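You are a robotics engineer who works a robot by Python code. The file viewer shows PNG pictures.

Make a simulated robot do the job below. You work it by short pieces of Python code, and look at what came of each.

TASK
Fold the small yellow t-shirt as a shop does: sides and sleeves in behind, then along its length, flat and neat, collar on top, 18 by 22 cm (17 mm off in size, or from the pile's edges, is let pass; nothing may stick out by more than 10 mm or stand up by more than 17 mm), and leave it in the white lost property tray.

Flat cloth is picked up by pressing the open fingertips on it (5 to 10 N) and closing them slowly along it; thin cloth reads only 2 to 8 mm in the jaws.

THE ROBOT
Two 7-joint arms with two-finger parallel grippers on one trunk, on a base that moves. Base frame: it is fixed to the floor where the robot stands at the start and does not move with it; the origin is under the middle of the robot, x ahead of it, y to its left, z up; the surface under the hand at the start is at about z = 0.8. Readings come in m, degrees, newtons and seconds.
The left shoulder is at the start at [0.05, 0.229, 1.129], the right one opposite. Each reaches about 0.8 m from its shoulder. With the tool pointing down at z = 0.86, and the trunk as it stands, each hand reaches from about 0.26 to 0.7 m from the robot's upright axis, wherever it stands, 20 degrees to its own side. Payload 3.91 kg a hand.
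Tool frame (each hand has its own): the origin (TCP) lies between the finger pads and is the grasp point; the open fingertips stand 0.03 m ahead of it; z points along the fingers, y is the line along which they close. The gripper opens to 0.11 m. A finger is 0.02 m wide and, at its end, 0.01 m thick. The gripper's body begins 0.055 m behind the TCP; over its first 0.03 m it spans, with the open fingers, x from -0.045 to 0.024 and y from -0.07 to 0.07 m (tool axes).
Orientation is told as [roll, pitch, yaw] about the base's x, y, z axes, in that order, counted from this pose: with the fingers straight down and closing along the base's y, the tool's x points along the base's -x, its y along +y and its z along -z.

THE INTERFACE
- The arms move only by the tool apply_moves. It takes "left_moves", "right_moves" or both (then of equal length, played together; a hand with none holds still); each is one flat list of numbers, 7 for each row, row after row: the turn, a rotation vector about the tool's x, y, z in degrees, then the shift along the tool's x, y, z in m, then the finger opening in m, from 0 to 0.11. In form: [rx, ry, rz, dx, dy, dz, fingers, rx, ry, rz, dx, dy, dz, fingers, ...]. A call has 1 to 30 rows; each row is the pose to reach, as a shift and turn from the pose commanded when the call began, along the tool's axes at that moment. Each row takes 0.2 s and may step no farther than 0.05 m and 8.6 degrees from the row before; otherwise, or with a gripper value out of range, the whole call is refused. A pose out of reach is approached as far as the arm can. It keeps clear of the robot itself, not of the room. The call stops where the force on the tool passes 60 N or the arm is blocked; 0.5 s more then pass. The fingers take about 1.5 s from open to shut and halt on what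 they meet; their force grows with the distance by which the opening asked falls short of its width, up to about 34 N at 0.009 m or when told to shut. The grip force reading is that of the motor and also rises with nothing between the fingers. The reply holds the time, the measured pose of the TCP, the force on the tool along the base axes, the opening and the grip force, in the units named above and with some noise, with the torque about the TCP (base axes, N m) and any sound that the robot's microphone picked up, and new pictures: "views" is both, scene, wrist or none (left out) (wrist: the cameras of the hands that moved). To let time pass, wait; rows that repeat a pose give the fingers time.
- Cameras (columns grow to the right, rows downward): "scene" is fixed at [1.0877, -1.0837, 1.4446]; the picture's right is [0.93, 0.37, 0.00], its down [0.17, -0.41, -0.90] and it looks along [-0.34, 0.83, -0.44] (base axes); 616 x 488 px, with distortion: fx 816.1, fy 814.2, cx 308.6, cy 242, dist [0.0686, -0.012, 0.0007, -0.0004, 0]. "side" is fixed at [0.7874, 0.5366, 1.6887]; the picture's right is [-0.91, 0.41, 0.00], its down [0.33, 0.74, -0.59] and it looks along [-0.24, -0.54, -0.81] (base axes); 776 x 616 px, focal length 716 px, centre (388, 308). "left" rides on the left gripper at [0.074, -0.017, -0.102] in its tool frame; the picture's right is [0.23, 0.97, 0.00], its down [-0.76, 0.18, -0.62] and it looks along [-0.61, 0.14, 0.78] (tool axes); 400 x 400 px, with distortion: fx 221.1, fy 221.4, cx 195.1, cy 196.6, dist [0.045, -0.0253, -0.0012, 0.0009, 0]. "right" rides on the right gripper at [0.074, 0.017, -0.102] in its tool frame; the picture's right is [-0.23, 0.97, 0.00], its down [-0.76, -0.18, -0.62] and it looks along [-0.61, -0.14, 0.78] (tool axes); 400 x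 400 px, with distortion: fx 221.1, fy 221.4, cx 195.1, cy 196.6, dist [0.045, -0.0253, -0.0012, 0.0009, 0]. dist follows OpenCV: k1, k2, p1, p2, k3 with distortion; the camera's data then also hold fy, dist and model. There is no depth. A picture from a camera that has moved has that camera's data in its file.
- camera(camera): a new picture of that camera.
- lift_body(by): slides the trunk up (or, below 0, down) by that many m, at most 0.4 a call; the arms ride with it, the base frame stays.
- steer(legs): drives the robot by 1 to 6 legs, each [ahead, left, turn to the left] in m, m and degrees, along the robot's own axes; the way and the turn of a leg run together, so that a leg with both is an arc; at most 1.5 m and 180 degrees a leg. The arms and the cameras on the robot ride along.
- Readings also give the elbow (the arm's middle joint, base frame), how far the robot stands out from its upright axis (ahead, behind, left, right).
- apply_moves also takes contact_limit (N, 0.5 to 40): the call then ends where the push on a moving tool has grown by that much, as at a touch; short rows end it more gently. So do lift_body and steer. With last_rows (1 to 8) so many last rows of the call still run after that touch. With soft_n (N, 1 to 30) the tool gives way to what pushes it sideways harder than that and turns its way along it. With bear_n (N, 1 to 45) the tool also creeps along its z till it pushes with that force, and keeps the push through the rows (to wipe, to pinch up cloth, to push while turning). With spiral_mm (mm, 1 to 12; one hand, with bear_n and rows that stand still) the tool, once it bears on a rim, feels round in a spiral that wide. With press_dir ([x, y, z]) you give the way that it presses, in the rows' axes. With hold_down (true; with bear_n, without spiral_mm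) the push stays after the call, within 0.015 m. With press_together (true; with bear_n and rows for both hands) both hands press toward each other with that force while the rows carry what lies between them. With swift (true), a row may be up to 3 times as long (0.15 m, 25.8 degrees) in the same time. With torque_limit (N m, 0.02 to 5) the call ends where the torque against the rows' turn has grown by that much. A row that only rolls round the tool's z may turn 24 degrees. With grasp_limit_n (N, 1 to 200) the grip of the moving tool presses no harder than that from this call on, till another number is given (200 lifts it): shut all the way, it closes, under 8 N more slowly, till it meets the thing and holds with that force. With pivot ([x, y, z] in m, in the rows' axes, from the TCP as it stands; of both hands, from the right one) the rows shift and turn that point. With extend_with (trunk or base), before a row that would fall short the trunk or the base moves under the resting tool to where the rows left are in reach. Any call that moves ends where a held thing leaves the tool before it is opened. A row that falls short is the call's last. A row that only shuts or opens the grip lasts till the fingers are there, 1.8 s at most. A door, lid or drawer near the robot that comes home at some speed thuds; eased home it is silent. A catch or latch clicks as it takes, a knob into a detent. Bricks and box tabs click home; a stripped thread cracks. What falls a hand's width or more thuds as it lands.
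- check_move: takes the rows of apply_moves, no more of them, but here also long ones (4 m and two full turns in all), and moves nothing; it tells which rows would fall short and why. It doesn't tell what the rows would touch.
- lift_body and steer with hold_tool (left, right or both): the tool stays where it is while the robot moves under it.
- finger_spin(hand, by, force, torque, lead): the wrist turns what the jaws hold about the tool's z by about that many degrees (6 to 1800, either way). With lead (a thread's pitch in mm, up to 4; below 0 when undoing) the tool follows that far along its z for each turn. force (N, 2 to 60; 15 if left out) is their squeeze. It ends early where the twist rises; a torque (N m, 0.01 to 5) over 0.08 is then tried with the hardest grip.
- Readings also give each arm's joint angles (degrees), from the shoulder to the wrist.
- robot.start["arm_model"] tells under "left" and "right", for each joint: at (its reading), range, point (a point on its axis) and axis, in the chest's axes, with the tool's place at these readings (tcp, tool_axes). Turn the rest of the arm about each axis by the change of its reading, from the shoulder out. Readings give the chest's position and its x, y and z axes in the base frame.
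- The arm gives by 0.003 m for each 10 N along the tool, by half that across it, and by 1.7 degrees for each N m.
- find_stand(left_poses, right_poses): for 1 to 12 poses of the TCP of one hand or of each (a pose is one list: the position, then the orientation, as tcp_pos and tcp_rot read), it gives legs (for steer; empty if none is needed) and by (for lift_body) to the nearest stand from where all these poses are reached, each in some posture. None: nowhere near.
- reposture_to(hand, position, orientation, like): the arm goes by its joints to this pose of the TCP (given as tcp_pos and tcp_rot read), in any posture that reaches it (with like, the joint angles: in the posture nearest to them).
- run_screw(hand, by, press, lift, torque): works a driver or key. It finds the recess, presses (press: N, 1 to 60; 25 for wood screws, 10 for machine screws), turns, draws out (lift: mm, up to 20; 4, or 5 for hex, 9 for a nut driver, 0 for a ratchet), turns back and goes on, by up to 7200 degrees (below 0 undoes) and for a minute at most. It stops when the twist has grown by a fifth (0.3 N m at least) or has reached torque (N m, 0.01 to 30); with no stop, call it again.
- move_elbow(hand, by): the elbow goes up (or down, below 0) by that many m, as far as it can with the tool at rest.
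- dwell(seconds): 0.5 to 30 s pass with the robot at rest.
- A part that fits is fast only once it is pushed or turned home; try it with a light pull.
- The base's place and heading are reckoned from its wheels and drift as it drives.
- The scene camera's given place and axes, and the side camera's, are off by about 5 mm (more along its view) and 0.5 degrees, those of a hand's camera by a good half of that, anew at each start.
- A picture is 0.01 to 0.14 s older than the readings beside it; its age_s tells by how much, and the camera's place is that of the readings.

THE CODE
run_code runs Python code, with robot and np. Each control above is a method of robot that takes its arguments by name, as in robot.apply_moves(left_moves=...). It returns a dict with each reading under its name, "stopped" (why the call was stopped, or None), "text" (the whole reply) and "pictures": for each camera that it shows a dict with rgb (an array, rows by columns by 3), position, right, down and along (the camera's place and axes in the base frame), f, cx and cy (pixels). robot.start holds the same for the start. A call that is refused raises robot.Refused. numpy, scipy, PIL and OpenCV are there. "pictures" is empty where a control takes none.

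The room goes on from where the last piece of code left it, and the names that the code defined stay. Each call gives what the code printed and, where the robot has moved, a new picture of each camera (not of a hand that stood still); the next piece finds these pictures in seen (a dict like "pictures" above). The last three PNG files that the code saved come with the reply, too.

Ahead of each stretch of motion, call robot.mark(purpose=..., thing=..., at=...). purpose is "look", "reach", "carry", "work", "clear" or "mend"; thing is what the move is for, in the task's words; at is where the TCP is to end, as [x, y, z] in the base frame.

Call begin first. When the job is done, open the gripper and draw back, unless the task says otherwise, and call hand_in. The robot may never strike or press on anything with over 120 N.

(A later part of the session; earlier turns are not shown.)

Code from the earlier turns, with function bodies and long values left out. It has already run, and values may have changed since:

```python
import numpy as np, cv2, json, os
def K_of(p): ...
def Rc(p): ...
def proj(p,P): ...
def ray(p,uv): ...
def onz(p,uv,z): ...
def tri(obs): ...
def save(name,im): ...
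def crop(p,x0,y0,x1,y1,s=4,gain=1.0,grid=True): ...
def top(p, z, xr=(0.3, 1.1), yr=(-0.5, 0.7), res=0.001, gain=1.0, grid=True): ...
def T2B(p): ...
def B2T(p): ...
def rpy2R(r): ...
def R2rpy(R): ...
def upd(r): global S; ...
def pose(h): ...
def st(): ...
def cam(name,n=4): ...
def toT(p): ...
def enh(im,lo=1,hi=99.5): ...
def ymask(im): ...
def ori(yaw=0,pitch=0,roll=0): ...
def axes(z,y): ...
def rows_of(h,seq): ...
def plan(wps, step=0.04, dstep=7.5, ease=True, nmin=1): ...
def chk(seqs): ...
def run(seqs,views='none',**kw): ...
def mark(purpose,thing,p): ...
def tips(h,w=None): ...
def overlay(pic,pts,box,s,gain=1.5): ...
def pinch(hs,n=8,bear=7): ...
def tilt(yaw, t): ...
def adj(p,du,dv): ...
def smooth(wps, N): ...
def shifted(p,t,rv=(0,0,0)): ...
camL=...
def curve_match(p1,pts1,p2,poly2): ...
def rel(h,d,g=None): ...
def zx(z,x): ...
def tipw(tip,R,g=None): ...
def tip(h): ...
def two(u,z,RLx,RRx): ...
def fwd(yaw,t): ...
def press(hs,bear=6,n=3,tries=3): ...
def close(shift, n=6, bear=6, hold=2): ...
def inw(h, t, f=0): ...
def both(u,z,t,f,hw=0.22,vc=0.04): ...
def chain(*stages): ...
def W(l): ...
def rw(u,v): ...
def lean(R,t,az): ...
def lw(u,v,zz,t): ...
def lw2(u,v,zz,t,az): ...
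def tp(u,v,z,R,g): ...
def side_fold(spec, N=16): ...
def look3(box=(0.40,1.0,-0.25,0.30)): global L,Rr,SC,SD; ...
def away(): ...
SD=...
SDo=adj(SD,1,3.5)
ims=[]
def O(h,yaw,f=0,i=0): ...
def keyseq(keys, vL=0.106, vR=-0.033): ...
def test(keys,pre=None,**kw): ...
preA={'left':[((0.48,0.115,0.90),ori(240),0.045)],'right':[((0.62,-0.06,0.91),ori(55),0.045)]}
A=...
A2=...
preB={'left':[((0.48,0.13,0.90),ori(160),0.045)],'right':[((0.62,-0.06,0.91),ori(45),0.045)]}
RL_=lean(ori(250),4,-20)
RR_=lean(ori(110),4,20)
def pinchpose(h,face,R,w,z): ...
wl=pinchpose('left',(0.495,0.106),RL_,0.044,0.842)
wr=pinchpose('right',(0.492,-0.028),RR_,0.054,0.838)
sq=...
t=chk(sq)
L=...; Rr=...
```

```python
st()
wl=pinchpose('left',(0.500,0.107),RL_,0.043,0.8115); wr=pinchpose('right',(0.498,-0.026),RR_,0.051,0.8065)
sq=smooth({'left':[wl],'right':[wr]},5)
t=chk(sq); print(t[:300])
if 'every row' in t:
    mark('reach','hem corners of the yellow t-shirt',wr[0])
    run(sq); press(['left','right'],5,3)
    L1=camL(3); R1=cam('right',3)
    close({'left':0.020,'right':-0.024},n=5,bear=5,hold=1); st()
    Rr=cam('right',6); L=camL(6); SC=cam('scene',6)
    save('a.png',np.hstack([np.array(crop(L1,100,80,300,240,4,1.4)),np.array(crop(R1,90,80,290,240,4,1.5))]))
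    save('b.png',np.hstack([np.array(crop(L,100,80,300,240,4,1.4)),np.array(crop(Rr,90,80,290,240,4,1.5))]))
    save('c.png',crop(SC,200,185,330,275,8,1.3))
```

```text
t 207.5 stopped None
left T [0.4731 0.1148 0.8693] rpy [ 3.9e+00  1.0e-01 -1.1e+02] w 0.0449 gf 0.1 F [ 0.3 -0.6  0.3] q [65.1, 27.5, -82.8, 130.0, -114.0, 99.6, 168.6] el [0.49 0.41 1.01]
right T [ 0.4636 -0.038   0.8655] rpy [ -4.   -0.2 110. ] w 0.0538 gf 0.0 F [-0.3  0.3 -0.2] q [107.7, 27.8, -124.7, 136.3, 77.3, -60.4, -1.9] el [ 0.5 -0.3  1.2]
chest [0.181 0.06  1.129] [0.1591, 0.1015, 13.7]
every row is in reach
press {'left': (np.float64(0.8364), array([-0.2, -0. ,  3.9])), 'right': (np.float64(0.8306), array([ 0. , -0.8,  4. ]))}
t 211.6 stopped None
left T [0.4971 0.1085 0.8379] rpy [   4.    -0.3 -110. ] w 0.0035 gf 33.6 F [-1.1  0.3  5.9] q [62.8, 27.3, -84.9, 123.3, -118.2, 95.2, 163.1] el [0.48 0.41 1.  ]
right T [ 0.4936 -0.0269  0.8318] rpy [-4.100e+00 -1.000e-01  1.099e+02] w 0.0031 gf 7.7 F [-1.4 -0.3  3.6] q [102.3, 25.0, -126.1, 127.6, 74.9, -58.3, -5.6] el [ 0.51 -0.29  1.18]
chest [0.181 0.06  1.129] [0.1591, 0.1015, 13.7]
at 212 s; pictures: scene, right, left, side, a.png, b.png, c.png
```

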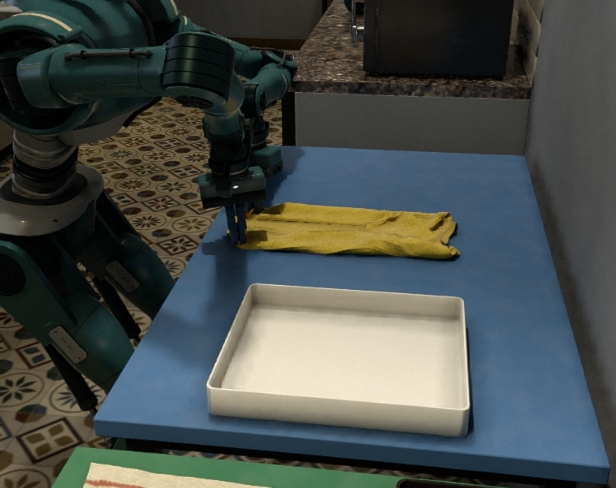

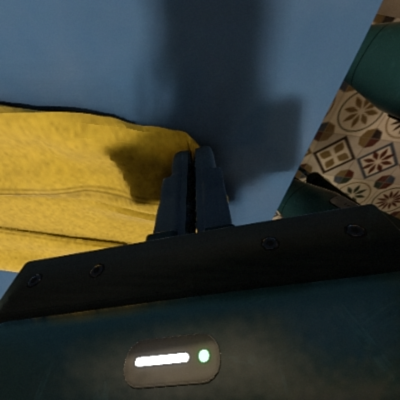

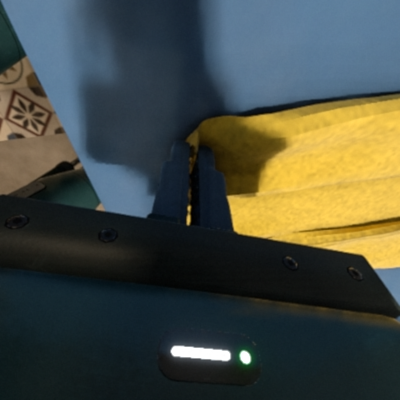

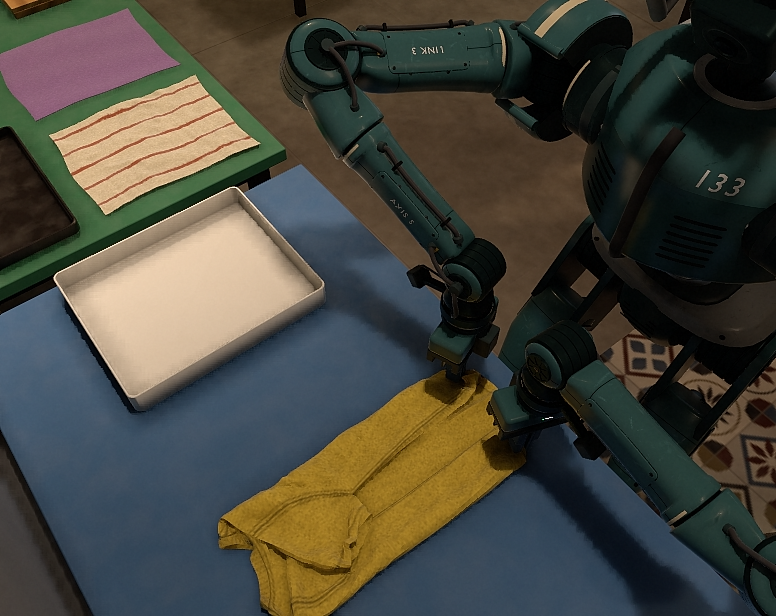

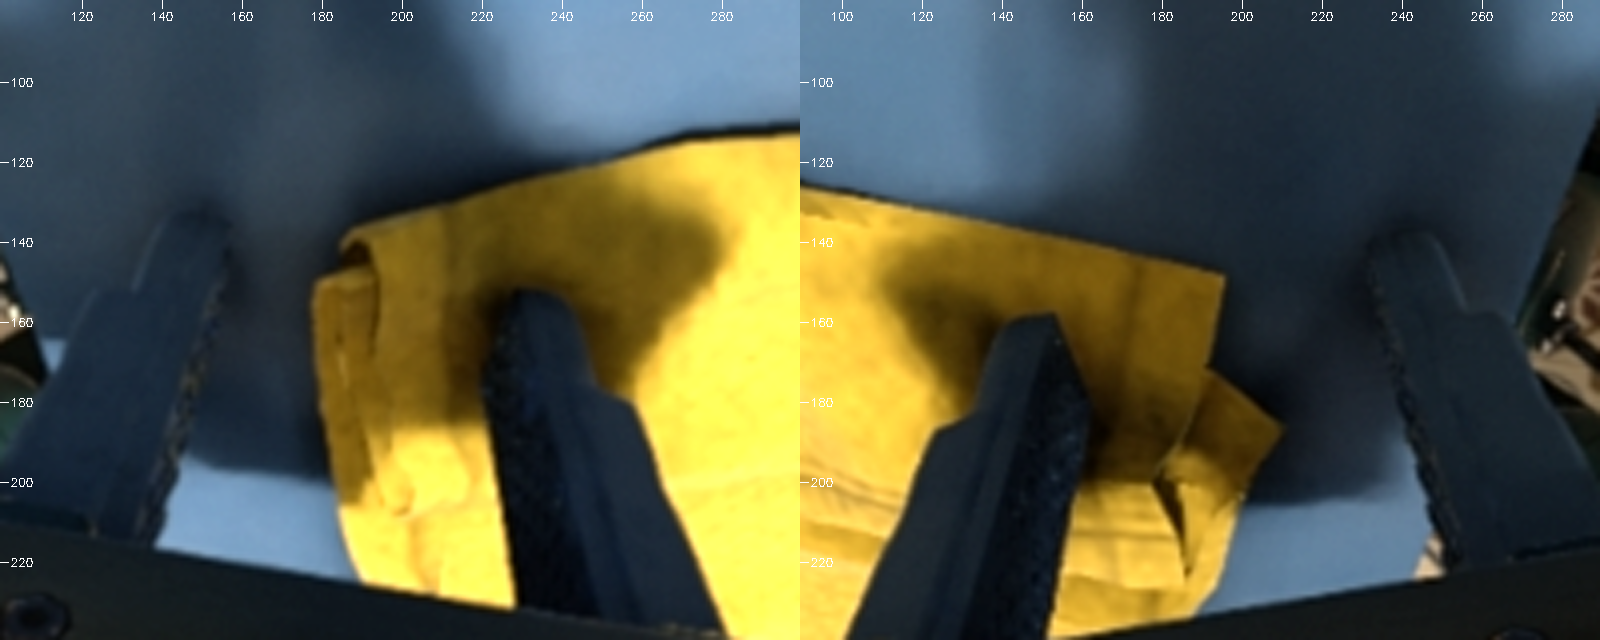

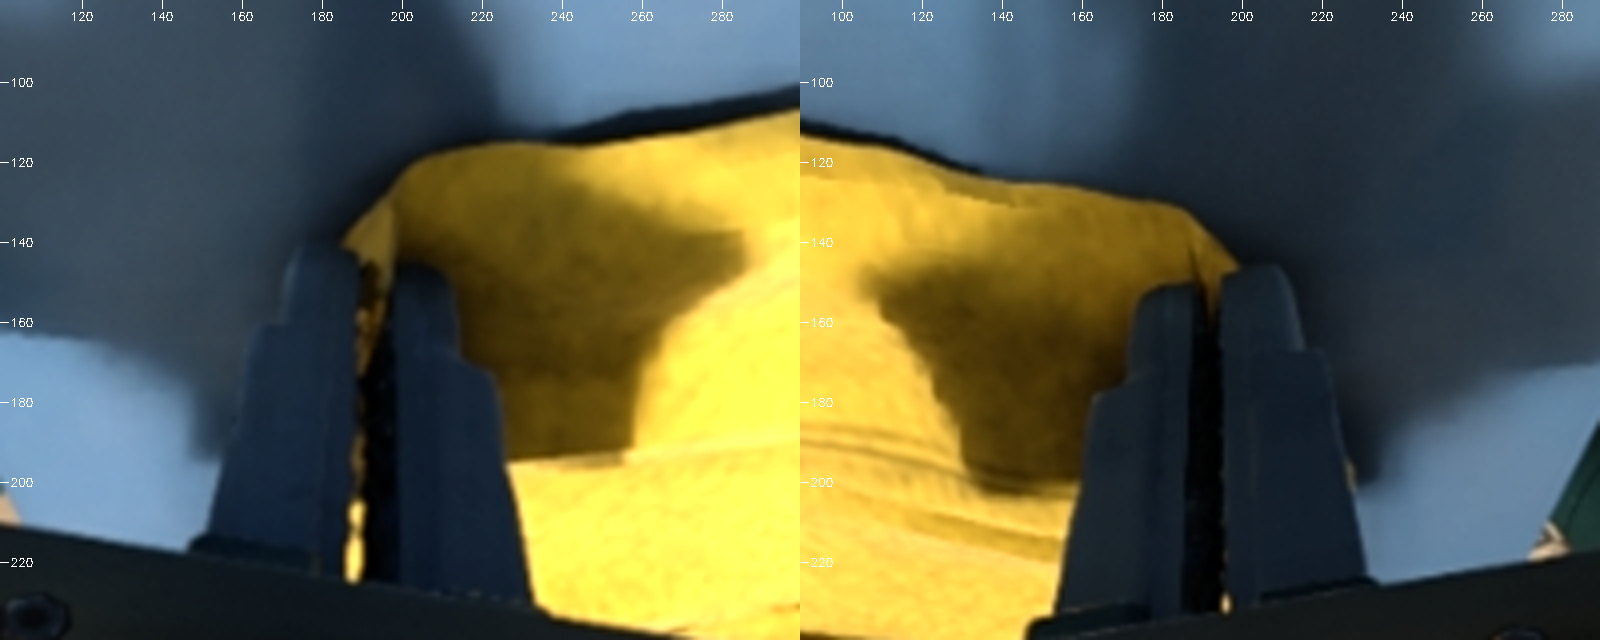

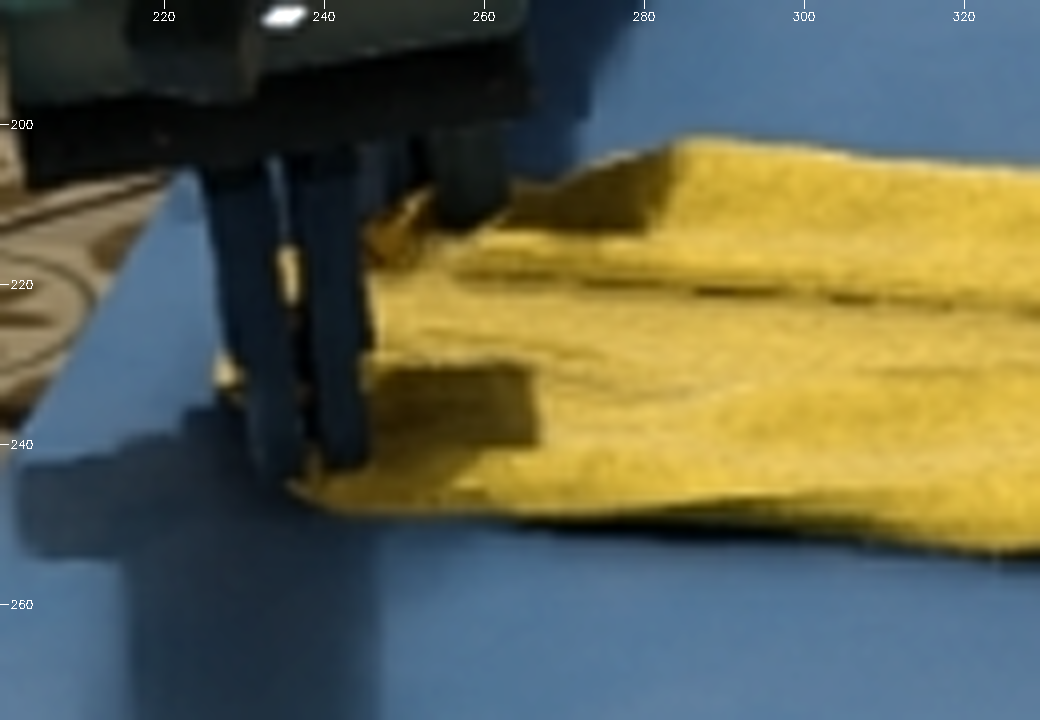

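```python
def HP(u,z,yl,yr,f=0,vL=0.1075,vR=-0.0265,g=0.0,i=0):
    return tp(u,vL,z+0.005,O('left',yl,f,i),g),tp(u,vR,z,O('right',yr,f,i),g)
def both(keys): 
    w=[HP(*k) if isinstance(k,tuple) else HP(**k) for k in keys]; return {'left':[a for a,b in w],'right':[b for a,b in w]}
sq=smooth(both([(0.499,0.83,250,110,3),(0.500,0.90,250,108,0),(0.508,0.96,251,106,0),(0.52,0.982,252,104,0)]),12)
t=chk(sq); print(t[:500])
if 'every row' in t:
    mark('work','yellow t-shirt, fold along its length',sq['right'][-1][0])
    run(sq); st()
    Rr=cam('right',6); L=camL(6); SC=cam('scene',6); SD=cam('side',6)
    save('a.png',top(adj(SD,1,3.5),0.808,(0.42,0.92),(-0.20,0.25),0.0005,1.3))
    save('b.png',np.hstack([np.array(crop(L,0,0,400,280,2,1.2)),np.array(crop(Rr,0,0,400,280,2,1.3))]))
    save('c.png',crop(SC,200,110,450,280,5,1.2))
```

```text
every row is in reach
t 214.4 stopped None
left T [0.5208 0.1069 1.0155] rpy [-2.00e-01  1.00e-01 -1.08e+02] w 0.0035 gf 33.5 F [ 0.1 -0.6  0. ] q [96.6, 25.5, -81.8, 117.5, -79.4, 97.1, 165.0] el [0.52 0.4  1.17]
right T [ 0.5211 -0.0261  1.0102] rpy [  0.    0.  104.2] w 0.0031 gf 7.1 F [-0.4  0.2 -0.2] q [121.6, 31.3, -108.8, 121.9, 112.6, -75.5, -21.0] el [ 0.47 -0.31  1.27]
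chest [0.181 0.06  1.13 ] [0.1591, 0.1015, 13.7]
at 215 s; pictures: scene, right, left, side, a.png, b.png, c.png
```

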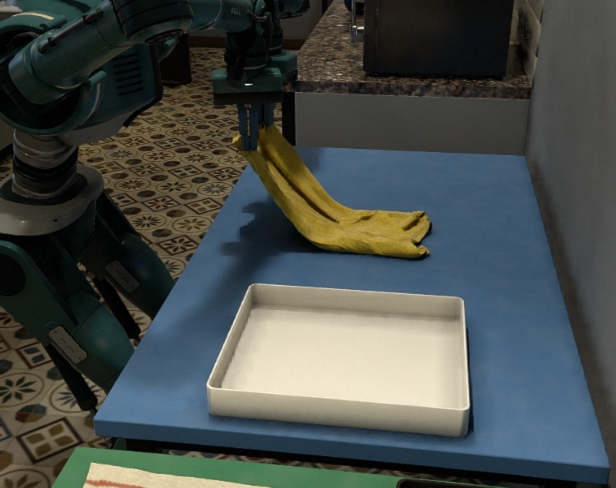

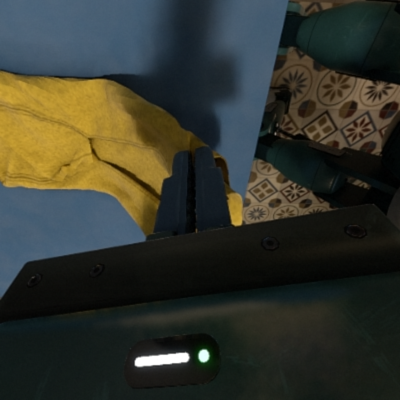

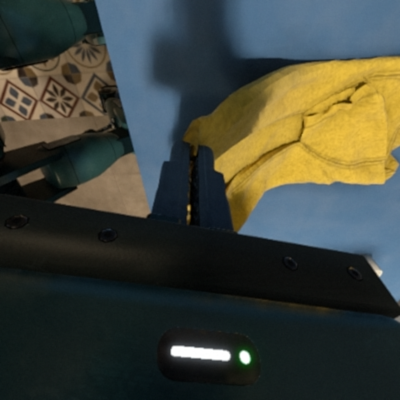

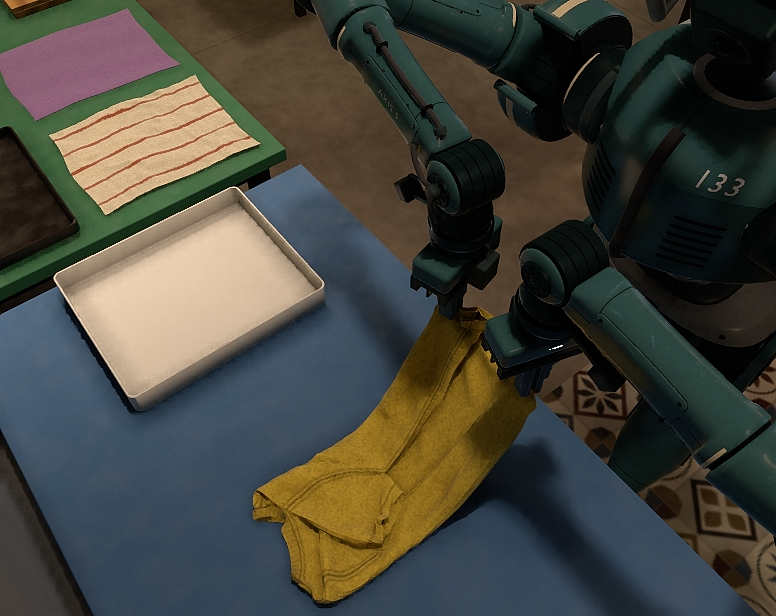

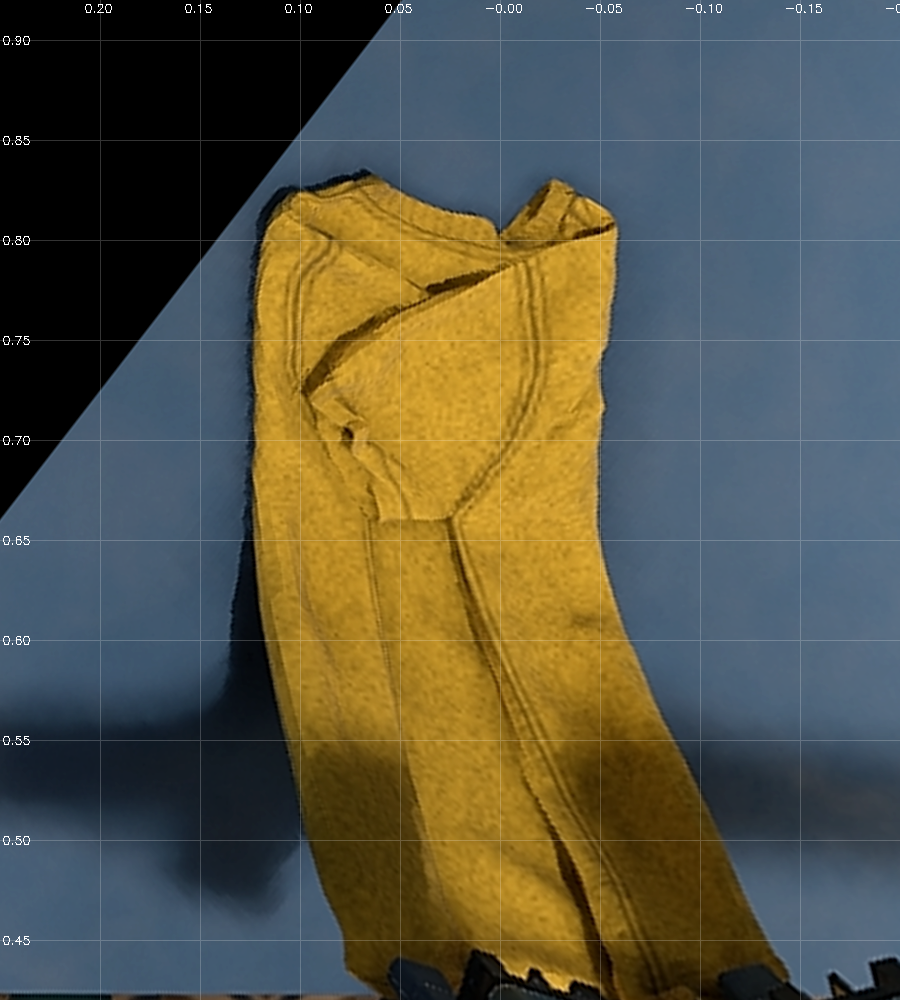

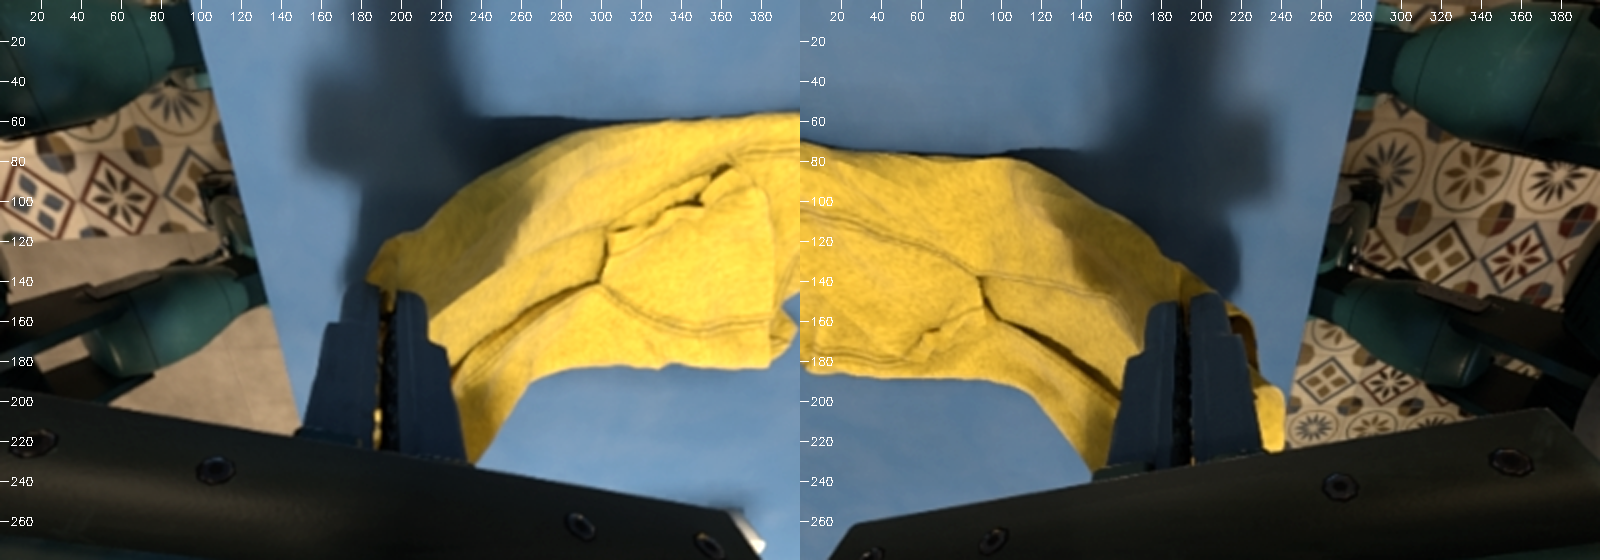

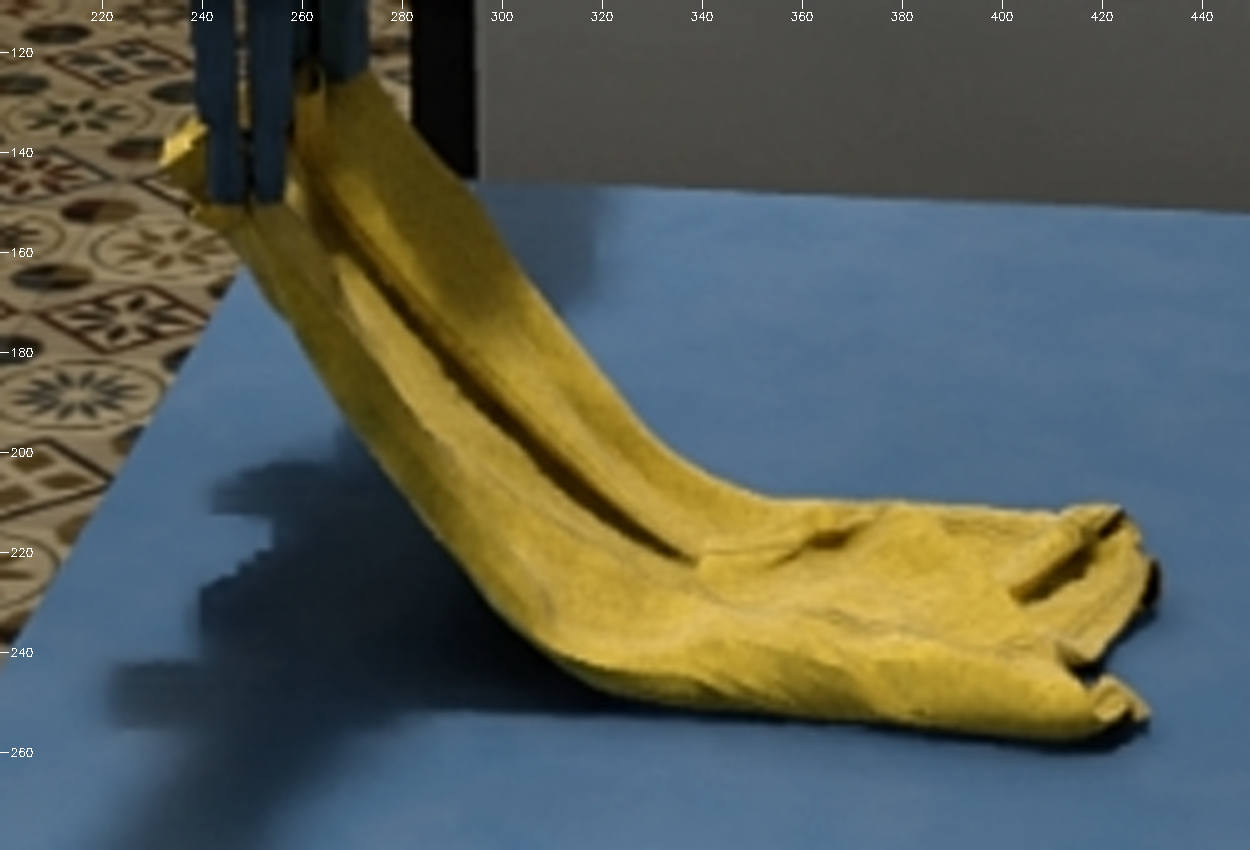

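```python
keys=[(0.508,1.005,251,104,0),(0.512,1.022,252,103,0),(0.55,1.015,256,100,0),(0.60,0.992,262,96,-1),(0.655,0.966,268,92,-3),(0.70,0.93,272,88,-5),(0.73,0.89,275,85,-7),(0.742,0.862,276,84,-8)]
sq=smooth(both(keys),17)
t=chk(sq); print(t[:600])
print([round(np.linalg.norm(a[0]-b[0]),3) for a,b in zip(sq['right'][1:],sq['right'])])
if 'every row' in t:
    mark('work','yellow t-shirt, fold along its length',sq['right'][-1][0])
    run(sq); st()
    Rr=cam('right',6); L=camL(6); SC=cam('scene',6); SD=cam('side',6)
    save('a.png',top(adj(SD,1,3.5),0.808,(0.48,0.88),(-0.17,0.23),0.00045,1.3))
    save('b.png',np.hstack([np.array(crop(L,0,0,400,280,2,1.2)),np.array(crop(Rr,0,0,400,280,2,1.3))]))
    save('c.png',crop(SC,250,150,440,280,6,1.2))
```

```text
every row is in reach
[np.float64(0.011), np.float64(0.013), np.float64(0.016), np.float64(0.023), np.float64(0.029), np.float64(0.028), np.float64(0.03), np.float64(0.028), np.float64(0.03), np.float64(0.028), np.float64(0.028), np.float64(0.022), np.float64(0.02), np.float64(0.014), np.float64(0.01), np.float64(0.004)]
t 218.6 stopped None
left T [0.7465 0.1073 0.895 ] rpy [ -7.9   0.9 -84.2] w 0.0035 gf 32.7 F [ 0.  -0.4  0.1] q [88.1, 5.1, -96.9, 48.2, -81.3, 89.3, 138.7] el [0.54 0.3  1.12]
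right T [ 0.7467 -0.025   0.8892] rpy [ 7.9  1.  84.5] w 0.0027 gf 7.5 F [-0.1  0.2  0. ] q [95.1, 9.1, -113.7, 53.2, 113.3, -81.3, -44.8] el [ 0.54 -0.2   1.15]
chest [0.181 0.06  1.129] [0.1591, 0.1015, 13.7]
at 219 s; pictures: scene, right, left, side, a.png, b.png, c.png
```

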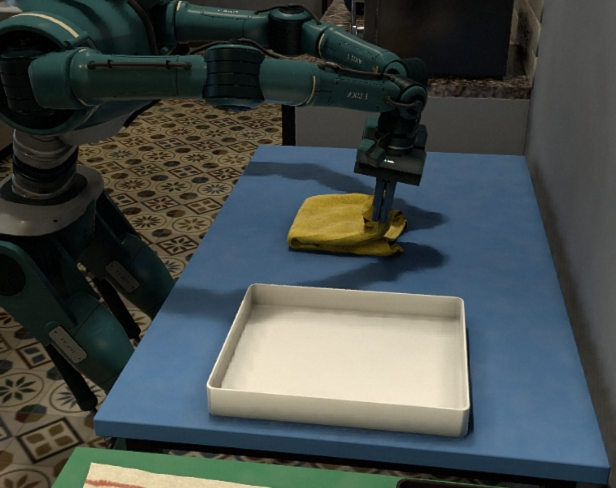

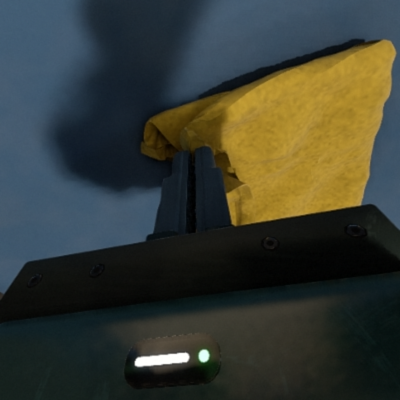

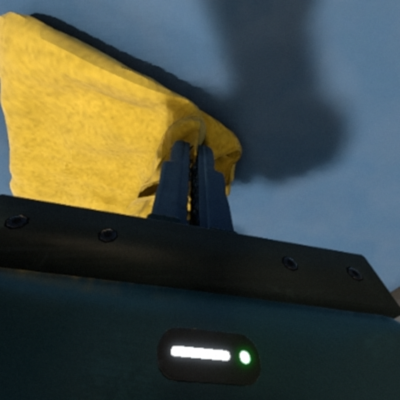

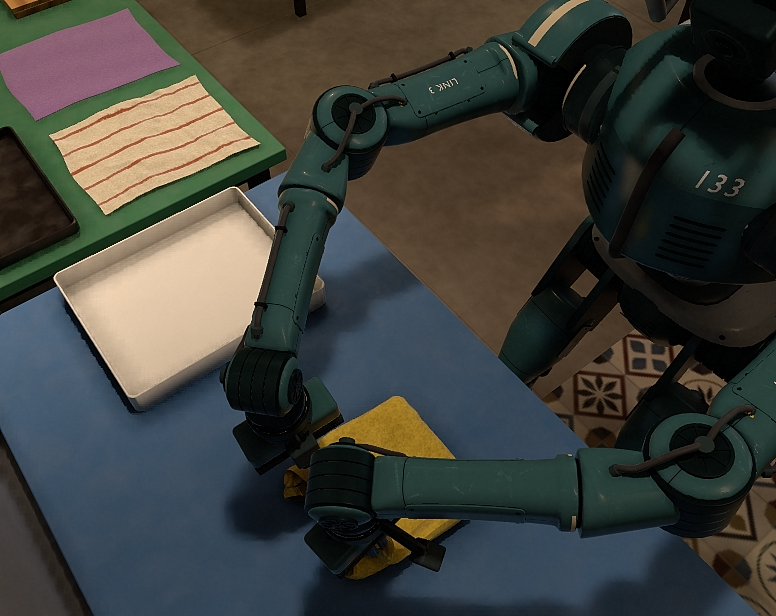

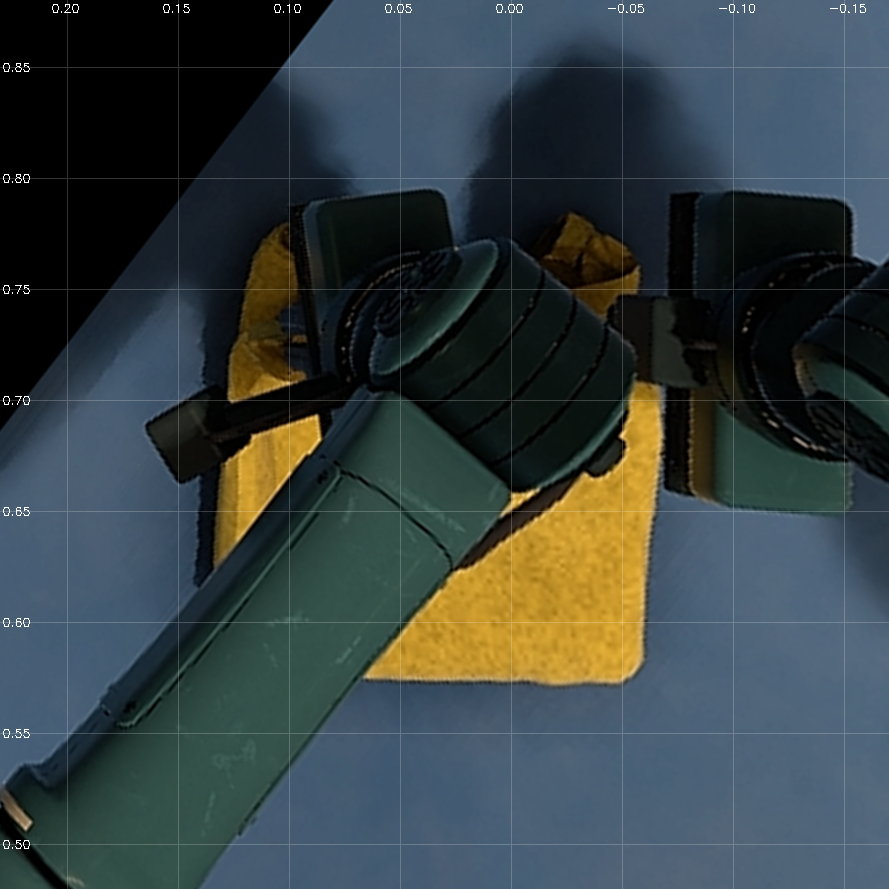

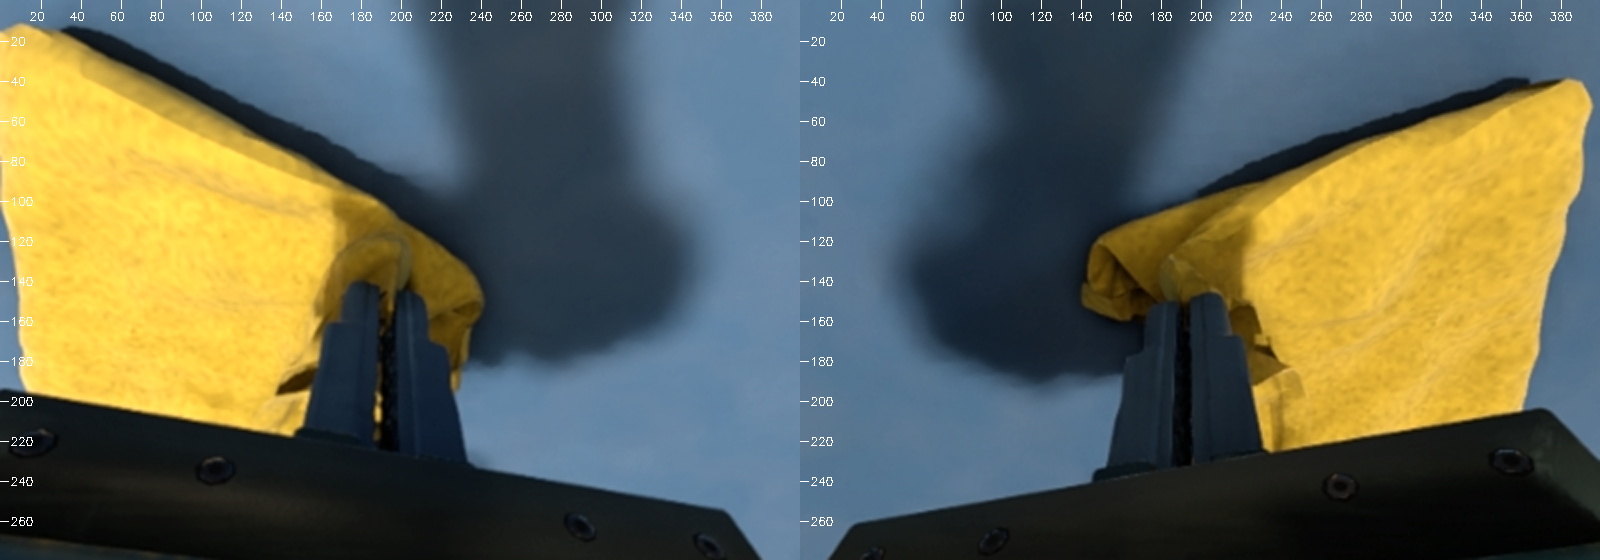

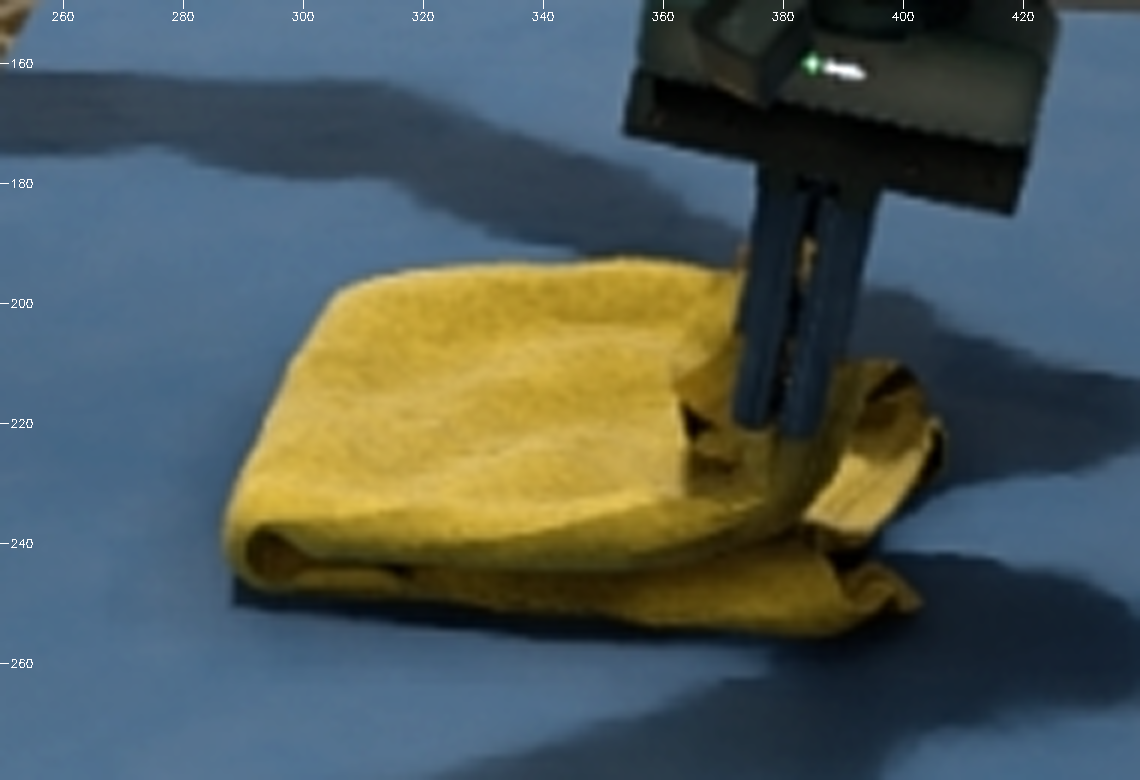

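```python
ims=[]
for zl,zr in ((0.815,0.810),(0.838,0.833)):
    a=np.array(top(L,zl,(0.55,0.81),(0.02,0.17),0.0005,1.2))[:520,:300]; b=np.array(top(Rr,zr,(0.55,0.81),(-0.10,0.05),0.0005,1.4))[:520,:300]
    ims.append(np.hstack([a,b]))
save('a.png',np.hstack(ims))
save('b.png',np.hstack([np.array(crop(L,110,70,270,240,5,1.3)),np.array(crop(Rr,120,70,280,240,5,1.6))]))
```

```text
at 219 s; pictures: a.png, b.png
```

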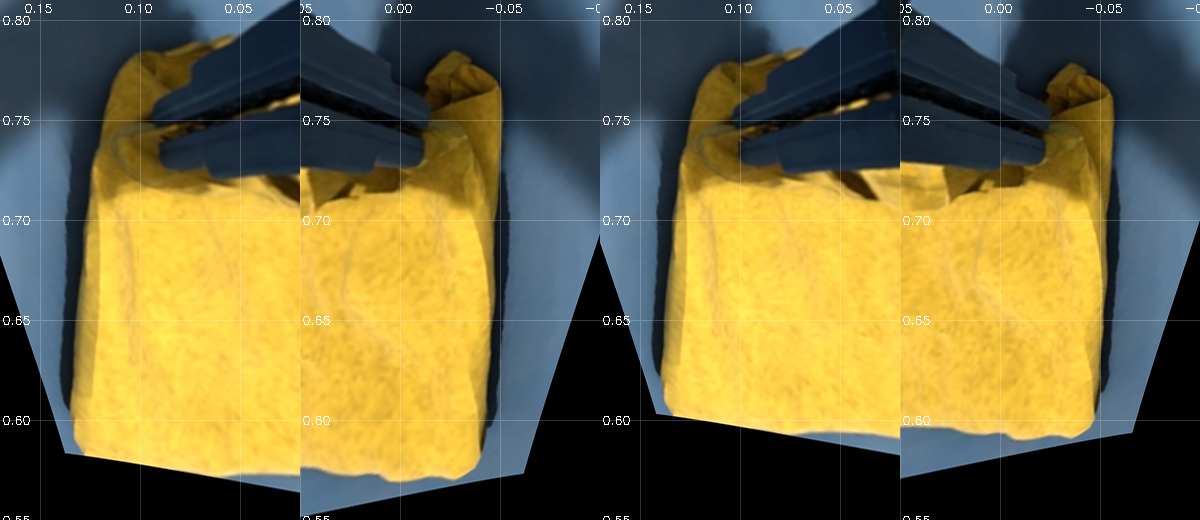

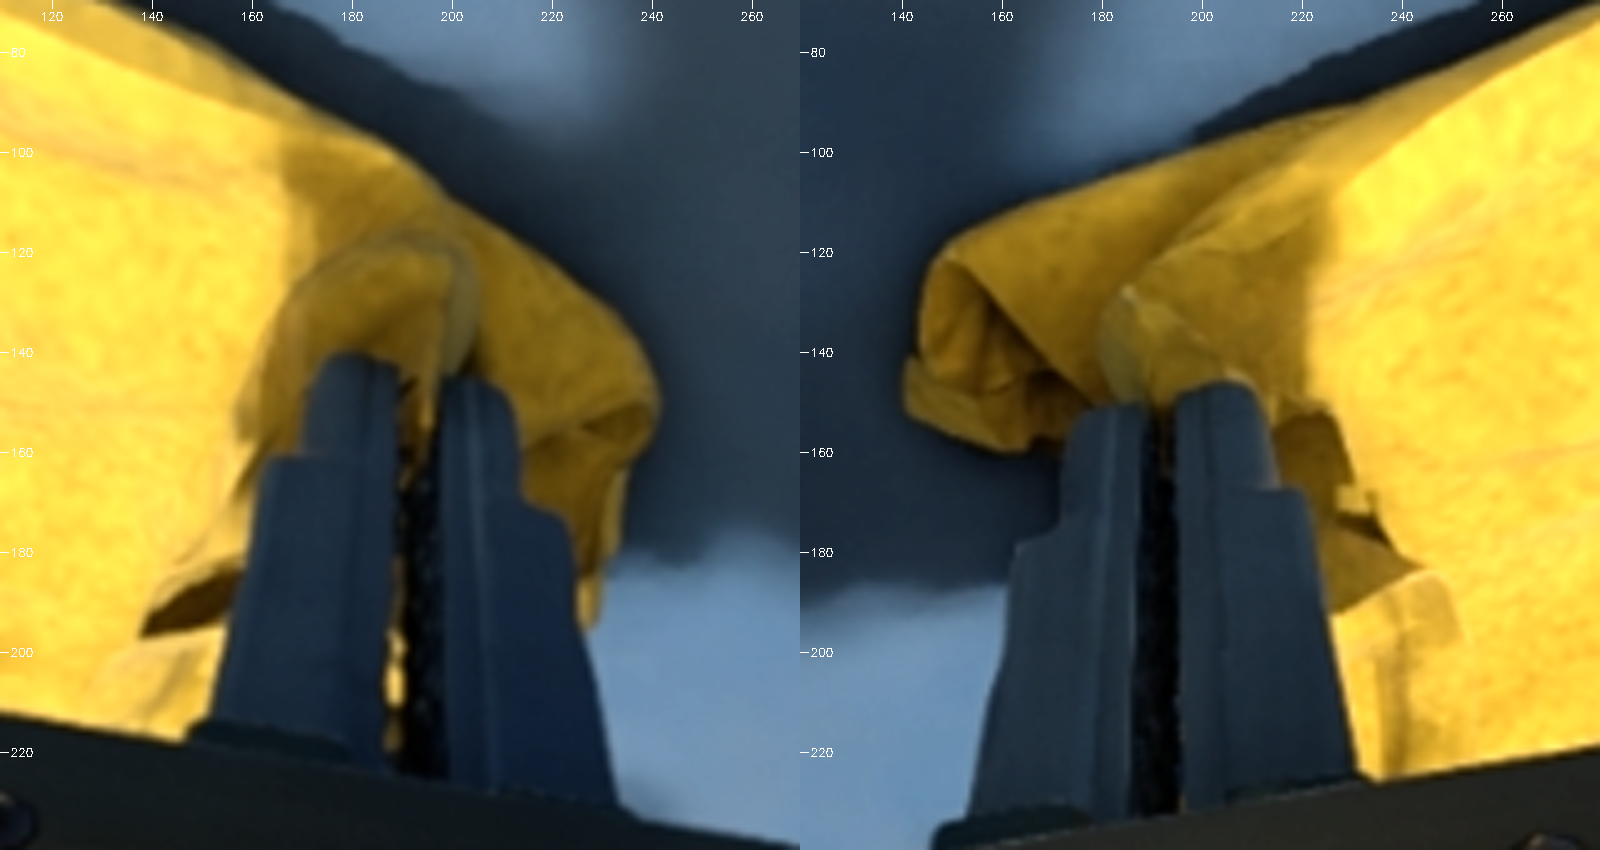

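```python
keys=[dict(u=0.757,z=0.845,yl=276,yr=84,f=-7,vL=0.105,vR=-0.028),dict(u=0.765,z=0.826,yl=275,yr=85,f=-6,vL=0.103,vR=-0.029)]
sq=smooth(both(keys),6)
t=chk(sq); print(t[:600])
if 'every row' in t:
    mark('work','yellow t-shirt, fold along its length',sq['right'][-1][0])
    run(sq); st()
    Rr=cam('right',6); L=camL(6); SC=cam('scene',8); SD=cam('side',6)
    ims=[]
    for zl,zr in ((0.815,0.810),(0.835,0.83)):
        a=np.array(top(L,zl,(0.56,0.82),(0.02,0.17),0.0005,1.2))[:520,:300]; b=np.array(top(Rr,zr,(0.56,0.82),(-0.10,0.05),0.0005,1.4))[:520,:300]
        ims.append(np.hstack([a,b]))
    save('a.png',np.hstack(ims))
    save('b.png',np.hstack([np.array(crop(L,90,70,290,240,4,1.3)),np.array(crop(Rr,100,70,300,240,4,1.6))]))
    save('c.png',crop(SC,280,170,430,270,8,1.2))
```

```text
every row is in reach
t 220.4 stopped None
left T [0.7679 0.1029 0.8587] rpy [ -6.    0.9 -85.3] w 0.0035 gf 33.0 F [ 0.1 -0.5  0.6] q [84.3, -1.1, -98.3, 35.6, -83.4, 85.7, 131.2] el [0.54 0.26 1.09]
right T [ 0.769  -0.0276  0.8542] rpy [ 6.1  0.7 85.3] w 0.0031 gf 7.6 F [-0.4 -0.   0.2] q [90.5, 4.7, -115.7, 42.7, 113.2, -78.5, -51.2] el [ 0.54 -0.18  1.12]
chest [0.181 0.06  1.129] [0.1591, 0.1015, 13.7]
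at 220 s; pictures: scene, right, left, side, a.png, b.png, c.png
```

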